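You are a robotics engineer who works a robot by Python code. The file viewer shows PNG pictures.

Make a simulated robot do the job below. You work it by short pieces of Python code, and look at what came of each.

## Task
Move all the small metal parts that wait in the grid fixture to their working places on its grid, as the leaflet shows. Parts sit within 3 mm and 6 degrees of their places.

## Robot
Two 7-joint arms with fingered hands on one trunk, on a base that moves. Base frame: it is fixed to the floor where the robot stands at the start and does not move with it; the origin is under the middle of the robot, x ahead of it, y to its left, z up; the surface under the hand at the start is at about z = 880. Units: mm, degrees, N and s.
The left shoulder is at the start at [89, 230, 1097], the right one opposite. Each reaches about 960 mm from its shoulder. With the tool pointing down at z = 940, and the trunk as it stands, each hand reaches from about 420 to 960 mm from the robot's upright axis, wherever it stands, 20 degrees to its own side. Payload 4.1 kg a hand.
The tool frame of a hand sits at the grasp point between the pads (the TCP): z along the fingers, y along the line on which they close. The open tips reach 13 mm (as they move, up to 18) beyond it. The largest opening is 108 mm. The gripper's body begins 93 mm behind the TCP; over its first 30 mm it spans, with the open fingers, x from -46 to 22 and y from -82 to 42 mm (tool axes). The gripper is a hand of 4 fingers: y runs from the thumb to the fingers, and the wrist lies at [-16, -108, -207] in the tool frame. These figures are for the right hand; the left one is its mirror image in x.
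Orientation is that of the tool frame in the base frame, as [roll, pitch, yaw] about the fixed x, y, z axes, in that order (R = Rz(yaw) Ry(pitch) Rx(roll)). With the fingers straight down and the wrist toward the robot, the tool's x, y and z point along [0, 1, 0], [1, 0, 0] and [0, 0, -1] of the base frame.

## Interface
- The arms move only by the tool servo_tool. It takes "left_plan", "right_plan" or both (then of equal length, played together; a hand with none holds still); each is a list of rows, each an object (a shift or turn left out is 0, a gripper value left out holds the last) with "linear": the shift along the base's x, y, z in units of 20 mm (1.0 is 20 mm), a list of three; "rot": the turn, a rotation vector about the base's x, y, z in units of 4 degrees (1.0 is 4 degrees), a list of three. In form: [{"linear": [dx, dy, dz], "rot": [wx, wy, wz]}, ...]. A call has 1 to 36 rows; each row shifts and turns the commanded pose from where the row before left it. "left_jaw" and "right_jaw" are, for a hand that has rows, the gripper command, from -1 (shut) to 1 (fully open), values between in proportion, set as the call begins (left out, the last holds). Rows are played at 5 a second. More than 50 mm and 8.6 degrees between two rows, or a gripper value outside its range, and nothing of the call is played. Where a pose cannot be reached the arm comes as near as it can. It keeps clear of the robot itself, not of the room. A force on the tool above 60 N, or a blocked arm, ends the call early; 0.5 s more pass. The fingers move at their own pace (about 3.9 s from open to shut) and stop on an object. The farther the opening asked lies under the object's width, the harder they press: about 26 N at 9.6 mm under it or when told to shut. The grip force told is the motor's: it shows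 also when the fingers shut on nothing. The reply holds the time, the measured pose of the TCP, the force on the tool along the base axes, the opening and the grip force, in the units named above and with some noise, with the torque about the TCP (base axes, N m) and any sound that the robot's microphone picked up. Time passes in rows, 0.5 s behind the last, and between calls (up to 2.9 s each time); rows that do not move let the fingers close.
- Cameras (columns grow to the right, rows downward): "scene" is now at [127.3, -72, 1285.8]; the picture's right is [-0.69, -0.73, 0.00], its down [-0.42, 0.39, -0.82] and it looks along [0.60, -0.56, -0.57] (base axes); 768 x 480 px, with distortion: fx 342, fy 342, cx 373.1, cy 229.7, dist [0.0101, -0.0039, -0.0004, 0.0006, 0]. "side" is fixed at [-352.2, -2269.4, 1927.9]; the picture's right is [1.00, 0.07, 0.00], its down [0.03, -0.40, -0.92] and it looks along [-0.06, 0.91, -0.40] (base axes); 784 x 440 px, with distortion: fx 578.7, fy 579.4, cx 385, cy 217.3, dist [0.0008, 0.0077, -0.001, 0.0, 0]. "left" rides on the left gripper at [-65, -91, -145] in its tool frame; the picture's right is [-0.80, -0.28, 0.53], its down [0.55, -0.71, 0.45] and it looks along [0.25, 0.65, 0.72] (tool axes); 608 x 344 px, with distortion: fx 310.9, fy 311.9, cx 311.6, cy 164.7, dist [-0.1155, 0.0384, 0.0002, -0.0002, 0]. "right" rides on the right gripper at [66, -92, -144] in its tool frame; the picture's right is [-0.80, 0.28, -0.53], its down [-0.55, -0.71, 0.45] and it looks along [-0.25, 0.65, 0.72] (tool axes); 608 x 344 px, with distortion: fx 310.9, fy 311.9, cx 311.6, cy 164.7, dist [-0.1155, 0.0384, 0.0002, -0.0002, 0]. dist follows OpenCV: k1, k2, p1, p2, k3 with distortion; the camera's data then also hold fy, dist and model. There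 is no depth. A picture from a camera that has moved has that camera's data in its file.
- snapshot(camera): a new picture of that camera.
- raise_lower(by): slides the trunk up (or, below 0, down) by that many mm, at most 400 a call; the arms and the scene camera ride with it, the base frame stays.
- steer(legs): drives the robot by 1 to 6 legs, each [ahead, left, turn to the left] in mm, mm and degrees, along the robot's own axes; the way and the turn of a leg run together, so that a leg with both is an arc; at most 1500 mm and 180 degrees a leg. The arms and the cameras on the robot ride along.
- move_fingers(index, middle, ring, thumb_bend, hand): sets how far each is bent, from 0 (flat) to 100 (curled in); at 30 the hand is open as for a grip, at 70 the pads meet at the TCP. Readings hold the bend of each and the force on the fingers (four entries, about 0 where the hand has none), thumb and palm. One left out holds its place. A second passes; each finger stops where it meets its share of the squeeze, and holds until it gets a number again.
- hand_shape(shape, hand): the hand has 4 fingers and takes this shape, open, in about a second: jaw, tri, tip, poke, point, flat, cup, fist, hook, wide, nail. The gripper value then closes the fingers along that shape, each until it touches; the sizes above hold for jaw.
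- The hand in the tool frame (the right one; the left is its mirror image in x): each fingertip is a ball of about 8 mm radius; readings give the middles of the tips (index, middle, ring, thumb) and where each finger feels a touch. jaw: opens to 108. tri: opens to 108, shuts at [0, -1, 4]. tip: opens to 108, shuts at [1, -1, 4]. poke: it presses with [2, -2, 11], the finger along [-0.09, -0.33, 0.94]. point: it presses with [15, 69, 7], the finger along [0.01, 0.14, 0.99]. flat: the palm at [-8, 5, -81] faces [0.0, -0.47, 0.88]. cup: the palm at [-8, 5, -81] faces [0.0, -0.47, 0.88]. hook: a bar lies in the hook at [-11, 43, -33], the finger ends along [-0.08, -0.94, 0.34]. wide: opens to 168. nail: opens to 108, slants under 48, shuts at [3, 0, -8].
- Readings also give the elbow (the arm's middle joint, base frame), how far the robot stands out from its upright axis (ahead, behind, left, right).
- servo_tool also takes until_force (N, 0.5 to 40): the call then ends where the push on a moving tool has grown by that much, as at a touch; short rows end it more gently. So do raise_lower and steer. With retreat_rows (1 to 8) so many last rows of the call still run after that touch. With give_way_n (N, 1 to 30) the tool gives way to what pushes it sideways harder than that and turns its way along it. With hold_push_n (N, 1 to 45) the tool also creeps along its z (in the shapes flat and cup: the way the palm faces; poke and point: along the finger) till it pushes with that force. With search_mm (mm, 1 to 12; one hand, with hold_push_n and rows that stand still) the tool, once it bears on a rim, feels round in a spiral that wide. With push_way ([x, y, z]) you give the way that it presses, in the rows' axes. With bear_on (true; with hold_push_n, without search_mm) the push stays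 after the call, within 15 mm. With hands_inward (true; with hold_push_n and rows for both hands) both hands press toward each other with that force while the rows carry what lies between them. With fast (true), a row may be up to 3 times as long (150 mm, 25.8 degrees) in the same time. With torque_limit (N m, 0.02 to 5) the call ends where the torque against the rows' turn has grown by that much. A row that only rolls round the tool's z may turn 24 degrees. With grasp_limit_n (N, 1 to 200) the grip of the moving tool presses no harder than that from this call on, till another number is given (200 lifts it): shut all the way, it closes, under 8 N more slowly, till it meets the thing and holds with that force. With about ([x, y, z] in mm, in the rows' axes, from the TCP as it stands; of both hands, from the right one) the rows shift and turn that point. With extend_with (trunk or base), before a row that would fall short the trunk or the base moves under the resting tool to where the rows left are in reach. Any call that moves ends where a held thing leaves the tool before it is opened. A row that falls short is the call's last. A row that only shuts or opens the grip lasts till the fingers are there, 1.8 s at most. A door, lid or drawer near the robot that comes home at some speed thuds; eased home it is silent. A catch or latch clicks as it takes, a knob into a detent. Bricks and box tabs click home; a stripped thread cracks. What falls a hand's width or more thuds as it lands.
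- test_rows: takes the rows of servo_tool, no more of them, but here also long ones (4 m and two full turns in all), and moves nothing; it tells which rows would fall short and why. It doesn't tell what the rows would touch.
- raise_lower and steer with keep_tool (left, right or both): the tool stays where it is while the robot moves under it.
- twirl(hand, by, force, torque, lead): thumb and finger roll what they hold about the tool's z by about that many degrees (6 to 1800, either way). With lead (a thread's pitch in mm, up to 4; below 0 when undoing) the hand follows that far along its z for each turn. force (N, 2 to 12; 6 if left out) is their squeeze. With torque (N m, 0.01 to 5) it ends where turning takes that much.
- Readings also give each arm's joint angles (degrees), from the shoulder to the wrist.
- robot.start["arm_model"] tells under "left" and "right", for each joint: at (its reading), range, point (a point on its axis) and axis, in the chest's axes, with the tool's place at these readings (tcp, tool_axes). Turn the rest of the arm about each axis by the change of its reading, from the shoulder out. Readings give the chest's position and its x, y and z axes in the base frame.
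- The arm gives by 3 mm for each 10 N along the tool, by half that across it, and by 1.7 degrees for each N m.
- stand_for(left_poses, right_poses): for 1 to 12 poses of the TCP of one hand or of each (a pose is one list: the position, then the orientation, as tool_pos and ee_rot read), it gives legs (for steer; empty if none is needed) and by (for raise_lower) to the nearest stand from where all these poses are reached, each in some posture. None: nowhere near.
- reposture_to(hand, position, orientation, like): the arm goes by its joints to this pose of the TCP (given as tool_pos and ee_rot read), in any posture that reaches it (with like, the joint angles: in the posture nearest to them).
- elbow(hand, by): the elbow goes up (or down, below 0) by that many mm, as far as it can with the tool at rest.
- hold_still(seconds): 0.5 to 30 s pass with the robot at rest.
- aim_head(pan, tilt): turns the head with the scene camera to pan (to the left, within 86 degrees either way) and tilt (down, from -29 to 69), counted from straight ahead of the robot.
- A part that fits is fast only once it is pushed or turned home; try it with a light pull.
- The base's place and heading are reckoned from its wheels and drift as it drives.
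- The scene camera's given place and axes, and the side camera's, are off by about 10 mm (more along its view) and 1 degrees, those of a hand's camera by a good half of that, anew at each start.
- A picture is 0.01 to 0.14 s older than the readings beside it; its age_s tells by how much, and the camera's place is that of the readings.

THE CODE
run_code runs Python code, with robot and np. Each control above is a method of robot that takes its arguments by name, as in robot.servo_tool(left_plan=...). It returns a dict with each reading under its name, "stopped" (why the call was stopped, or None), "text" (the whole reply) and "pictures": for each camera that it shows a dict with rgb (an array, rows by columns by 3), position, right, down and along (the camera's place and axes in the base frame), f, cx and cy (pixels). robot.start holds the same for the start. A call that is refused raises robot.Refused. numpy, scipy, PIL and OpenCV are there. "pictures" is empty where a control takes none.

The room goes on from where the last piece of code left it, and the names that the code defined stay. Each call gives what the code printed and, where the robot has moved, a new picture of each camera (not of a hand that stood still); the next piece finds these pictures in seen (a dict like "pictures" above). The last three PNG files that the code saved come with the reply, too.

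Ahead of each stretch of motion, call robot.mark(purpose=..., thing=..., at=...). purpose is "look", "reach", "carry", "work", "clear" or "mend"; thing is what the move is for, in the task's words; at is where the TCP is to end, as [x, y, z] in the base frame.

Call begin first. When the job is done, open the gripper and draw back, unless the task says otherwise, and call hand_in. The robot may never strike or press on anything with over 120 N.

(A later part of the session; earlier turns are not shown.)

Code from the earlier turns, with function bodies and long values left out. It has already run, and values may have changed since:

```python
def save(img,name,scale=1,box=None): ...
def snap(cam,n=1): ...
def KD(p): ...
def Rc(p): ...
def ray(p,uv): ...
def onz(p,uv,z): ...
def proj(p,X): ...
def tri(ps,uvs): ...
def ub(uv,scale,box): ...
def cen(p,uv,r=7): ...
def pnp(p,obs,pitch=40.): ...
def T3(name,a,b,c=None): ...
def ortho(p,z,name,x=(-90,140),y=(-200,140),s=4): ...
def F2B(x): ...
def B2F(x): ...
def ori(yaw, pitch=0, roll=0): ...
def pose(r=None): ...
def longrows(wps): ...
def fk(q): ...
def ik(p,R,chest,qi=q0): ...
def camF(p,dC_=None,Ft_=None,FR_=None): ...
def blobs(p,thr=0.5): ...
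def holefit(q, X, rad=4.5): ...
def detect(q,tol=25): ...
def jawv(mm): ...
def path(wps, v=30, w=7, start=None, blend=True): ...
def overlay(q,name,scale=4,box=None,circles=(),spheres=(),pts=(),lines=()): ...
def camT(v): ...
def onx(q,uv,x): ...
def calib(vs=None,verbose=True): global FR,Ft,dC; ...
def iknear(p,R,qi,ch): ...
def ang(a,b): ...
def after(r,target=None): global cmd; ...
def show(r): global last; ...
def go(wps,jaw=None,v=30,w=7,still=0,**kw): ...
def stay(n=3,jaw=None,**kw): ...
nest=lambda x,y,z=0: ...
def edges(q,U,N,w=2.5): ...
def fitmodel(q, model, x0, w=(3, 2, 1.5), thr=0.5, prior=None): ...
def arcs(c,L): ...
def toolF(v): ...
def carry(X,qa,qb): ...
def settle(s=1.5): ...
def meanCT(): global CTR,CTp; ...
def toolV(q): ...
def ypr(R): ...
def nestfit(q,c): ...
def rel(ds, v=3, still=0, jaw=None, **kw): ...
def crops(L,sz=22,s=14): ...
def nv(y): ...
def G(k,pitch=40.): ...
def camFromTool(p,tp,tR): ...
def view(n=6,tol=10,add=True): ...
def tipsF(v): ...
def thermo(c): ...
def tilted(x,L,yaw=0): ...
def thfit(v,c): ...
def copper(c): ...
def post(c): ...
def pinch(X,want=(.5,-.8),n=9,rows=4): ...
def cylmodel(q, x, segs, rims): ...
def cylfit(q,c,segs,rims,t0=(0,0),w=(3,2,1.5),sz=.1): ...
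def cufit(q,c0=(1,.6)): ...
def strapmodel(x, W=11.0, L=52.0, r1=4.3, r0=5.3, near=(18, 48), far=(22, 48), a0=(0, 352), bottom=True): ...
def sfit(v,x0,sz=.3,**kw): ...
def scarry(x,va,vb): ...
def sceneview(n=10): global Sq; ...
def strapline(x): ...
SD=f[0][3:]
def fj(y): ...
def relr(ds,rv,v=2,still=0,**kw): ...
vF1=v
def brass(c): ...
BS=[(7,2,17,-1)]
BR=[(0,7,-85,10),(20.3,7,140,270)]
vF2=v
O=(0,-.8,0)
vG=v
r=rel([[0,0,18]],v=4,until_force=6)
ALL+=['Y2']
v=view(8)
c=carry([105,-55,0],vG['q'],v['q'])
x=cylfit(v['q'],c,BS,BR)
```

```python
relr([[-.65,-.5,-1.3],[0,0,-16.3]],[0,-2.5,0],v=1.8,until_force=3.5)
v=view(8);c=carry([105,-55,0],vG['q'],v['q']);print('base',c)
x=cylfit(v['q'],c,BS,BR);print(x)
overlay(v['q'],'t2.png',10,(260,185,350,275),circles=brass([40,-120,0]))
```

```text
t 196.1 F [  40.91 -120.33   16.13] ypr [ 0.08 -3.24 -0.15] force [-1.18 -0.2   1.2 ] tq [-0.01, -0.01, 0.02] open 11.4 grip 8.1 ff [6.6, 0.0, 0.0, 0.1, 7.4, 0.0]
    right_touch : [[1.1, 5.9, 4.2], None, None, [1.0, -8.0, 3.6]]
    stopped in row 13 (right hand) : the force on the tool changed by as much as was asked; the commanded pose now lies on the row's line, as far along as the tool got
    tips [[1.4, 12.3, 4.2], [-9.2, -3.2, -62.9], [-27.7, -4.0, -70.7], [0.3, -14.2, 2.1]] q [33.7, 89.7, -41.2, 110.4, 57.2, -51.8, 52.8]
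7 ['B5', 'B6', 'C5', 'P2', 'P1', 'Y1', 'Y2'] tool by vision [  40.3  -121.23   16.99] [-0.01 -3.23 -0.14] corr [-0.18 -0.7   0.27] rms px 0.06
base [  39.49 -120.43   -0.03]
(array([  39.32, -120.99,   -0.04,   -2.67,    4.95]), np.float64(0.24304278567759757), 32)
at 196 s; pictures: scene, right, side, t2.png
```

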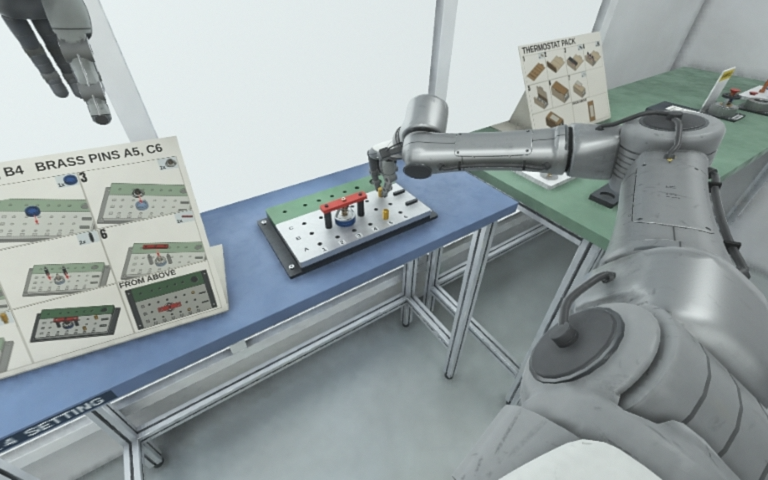

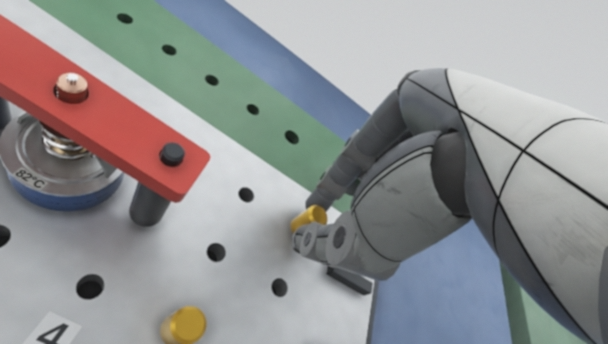

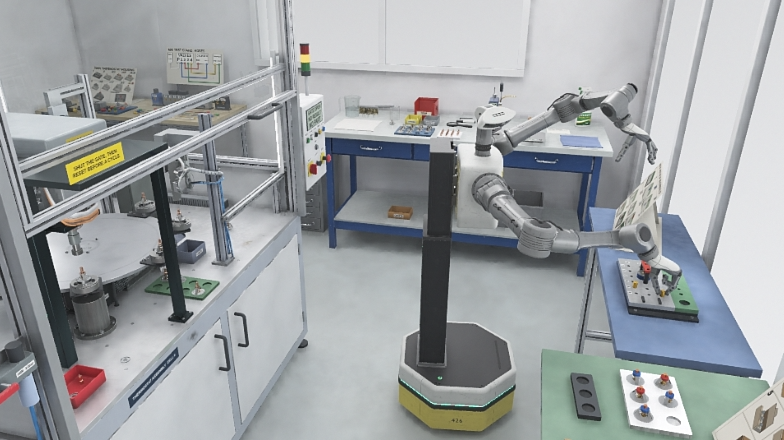

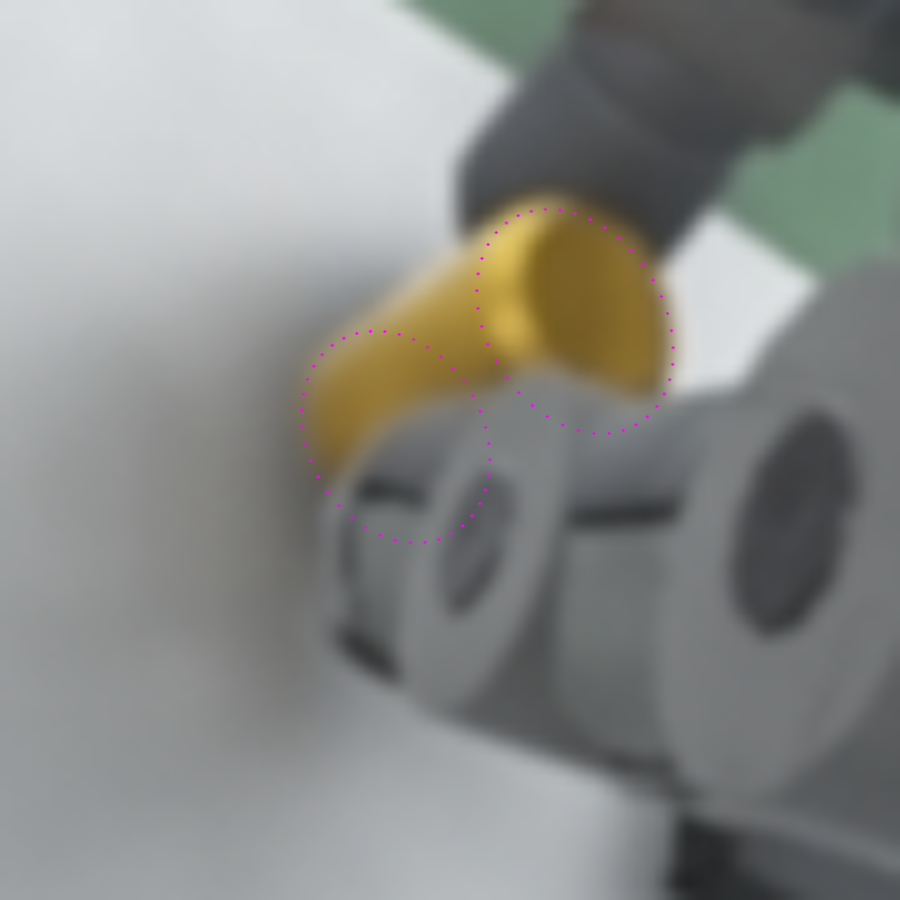

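```python
robot.mark(purpose="clear",thing="second brass pin",at=F2B([-30,-160,130]).tolist())
stay(2,jaw=28)
go([([40,-121,52],(0,-2)),([-30,-160,130],(5,0))],v=20,jaw=108,still=4)
v=view(10);vE=v
C=brass([40,-120,0])+brass([-40,-80,0])+[((0,0,0),22.6),((0,0,16.5),23.5)]+[((0,y,0),7.4) for y in (-40,40)]+[((0,y,58),3.2) for y in (-40,0,40)]
overlay(v['q'],'t.png',6,(110,80,330,270),circles=C,lines=strapline(np.r_[0,0,54,0,0,0])[0][:1])
S=sceneview();overlay(S,'s.png',10,(300,170,420,250),pts=[[40,-120,20],[-40,-80,20],[0,40,58],[0,-40,58],[0,0,57]],lines=strapline(np.r_[0,0,54,0,0,0])[0][:1])
for c in ([40,-120],[-40,-80]):
    print(c,fitmodel(v['q'],lambda x:arcs([x[0],x[1],20.3],[(0,x[2],0,352)]),[*c,7],w=(2,1.5,1)))
print('as waiting',fitmodel(vF1['q'],lambda x:arcs([x[0],x[1],20.3],[(0,x[2],0,352)]),[105,-20,7],w=(2,1.5,1)))
print('strap',fitmodel(v['q'],lambda x:strapmodel(np.r_[x[0],x[1],54,x[2],0,0],*SD,near=(-48,48),far=(-48,48),a0=(150,210)),[0,0,0],w=(2,1.5,1)))
u=proj(vF2['q'],[0,0,22])[0].astype(int)
overlay(vF2['q'],'t2.png',9,(u[0]-55,u[1]-55,u[0]+55,u[1]+55),circles=[((0,0,0),22.6),((0,0,16.5),23.5)],lines=[[[-4,20.8,17],[-4,10,36]],[[-4,-20.8,17],[-4,-10,36]],[[-23,0,17],[-17,0,17]]])
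```

```text
t 198.0 F [  40.57 -120.08   15.63] ypr [ 0.08 -3.24 -0.15] force [-0.17  0.02  0.21] tq [-0.02, 0.0, 0.0] open 29.4 grip 0.1 ff [0.0, 0.1, 0.1, 0.0, 0.0, 0.1]
    tips [[0.8, 21.9, 4.6], [-8.8, -5.2, -52.2], [-27.1, -7.4, -59.9], [-0.9, -22.4, 3.1]] q [33.6, 89.7, -41.2, 110.5, 57.1, -51.7, 53.0]
t 200.8 F [ -30.73 -160.98  130.67] ypr [ 4.77 -0.05 -0.15] force [-0.09  0.05 -0.2 ] tq [0.02, -0.02, 0.02] open 103.0 grip 0.1 ff [0.0, 0.0, 0.1, 0.0, 0.1, 0.0]
    tips [[0.0, 56.0, 5.2], [-9.2, -3.7, -50.8], [-27.1, -7.4, -59.9], [-6.3, -60.5, 2.2]] q [34.3, 110.8, -35.9, 115.9, 86.3, -48.5, 36.5]
13 ['A2', 'A3', 'A4', 'A6', 'B1', 'B5', 'B6', 'C5', 'N', 'P2', 'P1', 'Y1', 'Y2'] tool by vision [ -31.17 -160.9   131.65] [ 4.8  -0.13 -0.1 ] corr [-0.21 -0.16  0.67] rms px 0.06
scene 16 0.053053837155715655
[40, -120] (array([  40.13, -119.97,    6.87]), np.float64(0.1033299874654536), 39)
[-40, -80] (array([-39.91, -80.08,   6.94]), np.float64(0.1538106362970431), 43)
as waiting (array([105.44, -19.88,   7.  ]), np.float64(0.07977014650475024), 41)
strap (array([-0.5 , -0.01, -0.05]), np.float64(0.2326075038390505), 61)
at 201 s; pictures: scene, right, side, t.png, s.png, t2.png
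```

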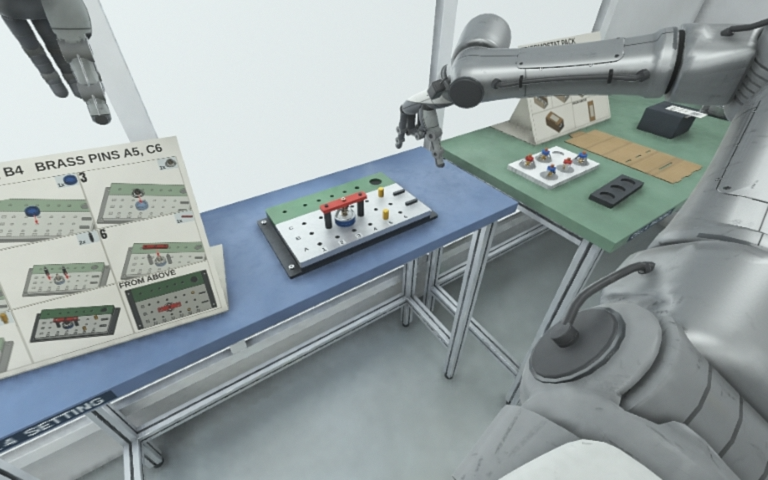

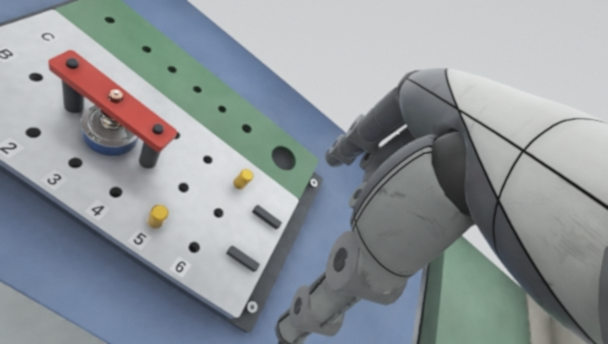

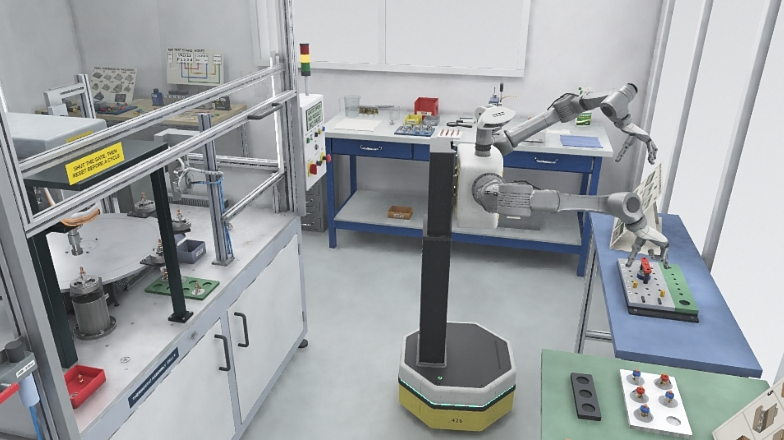

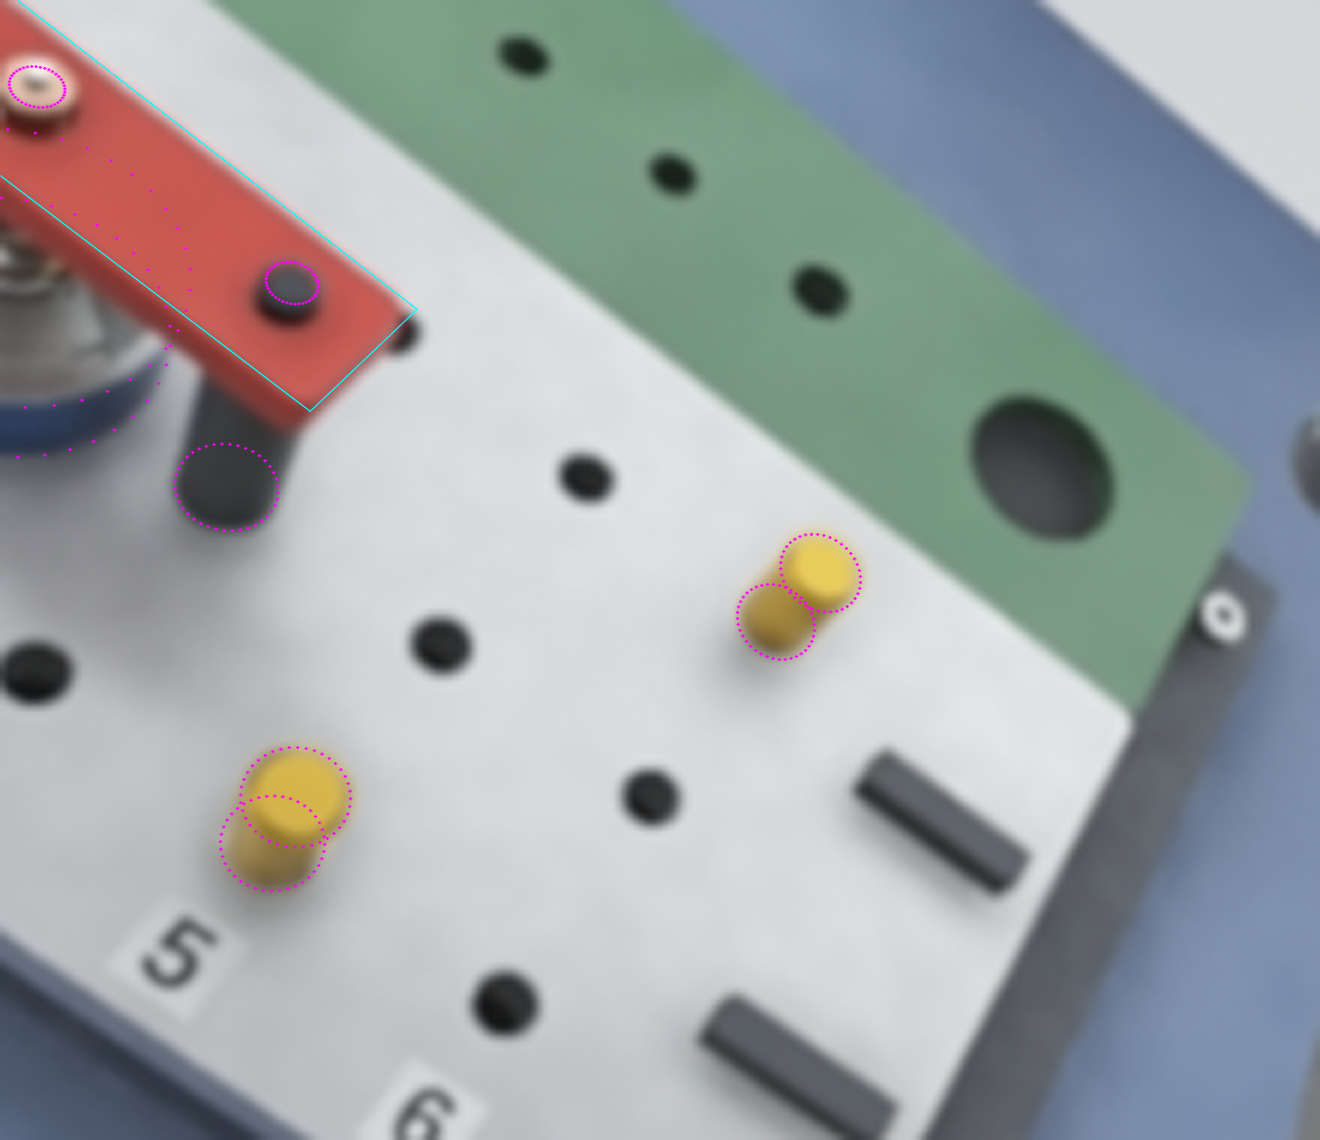

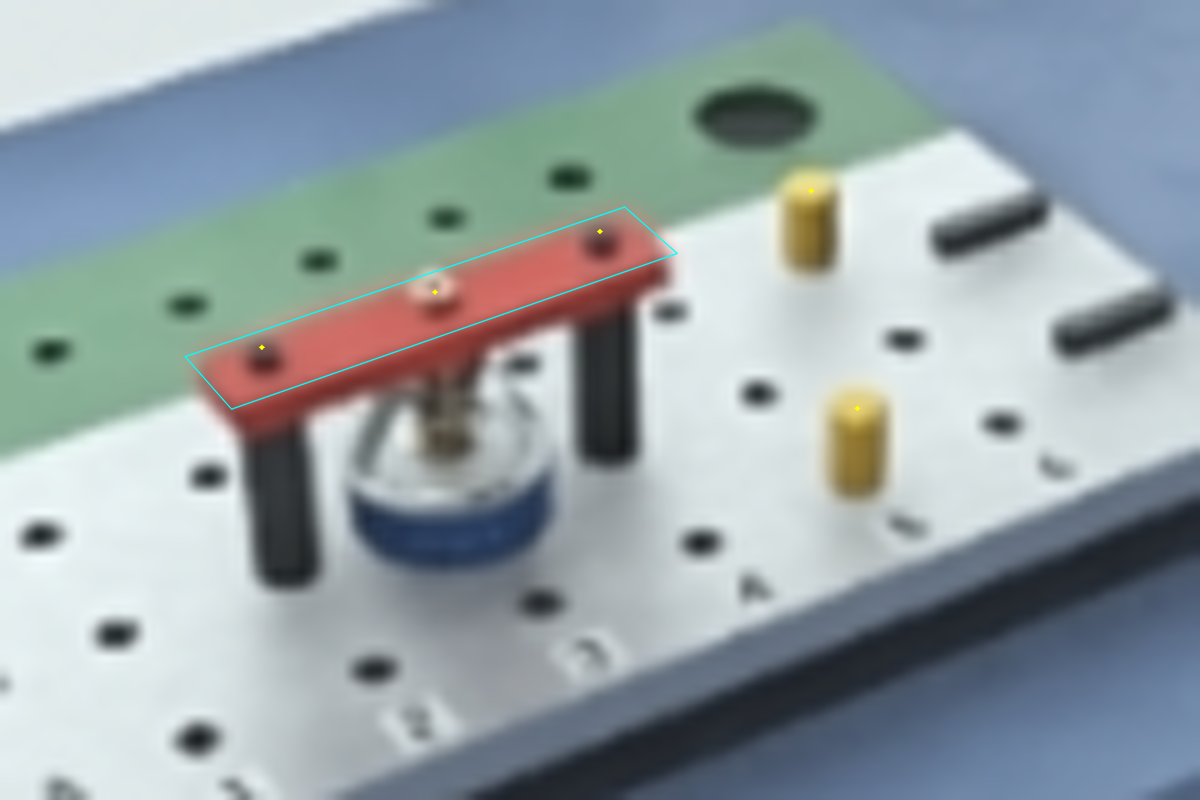

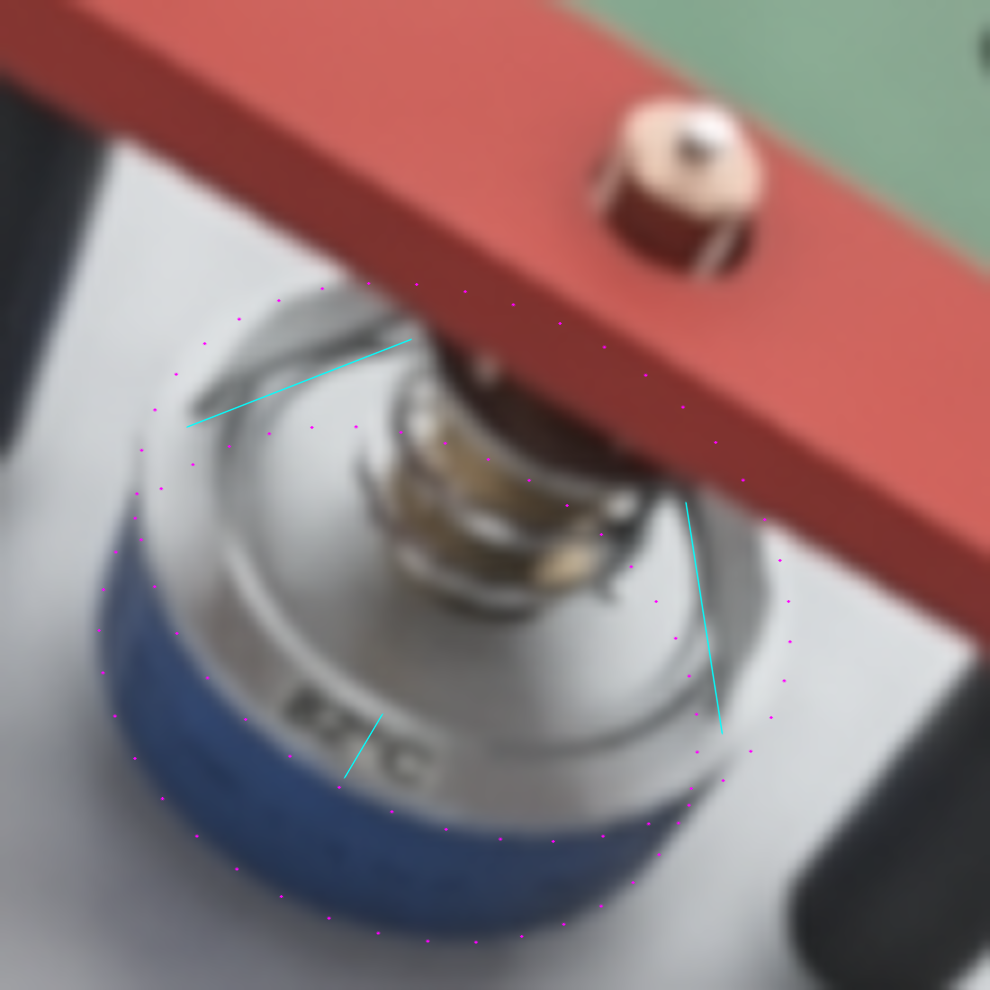

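Request:
hand_in()

```text
Handed in.
```

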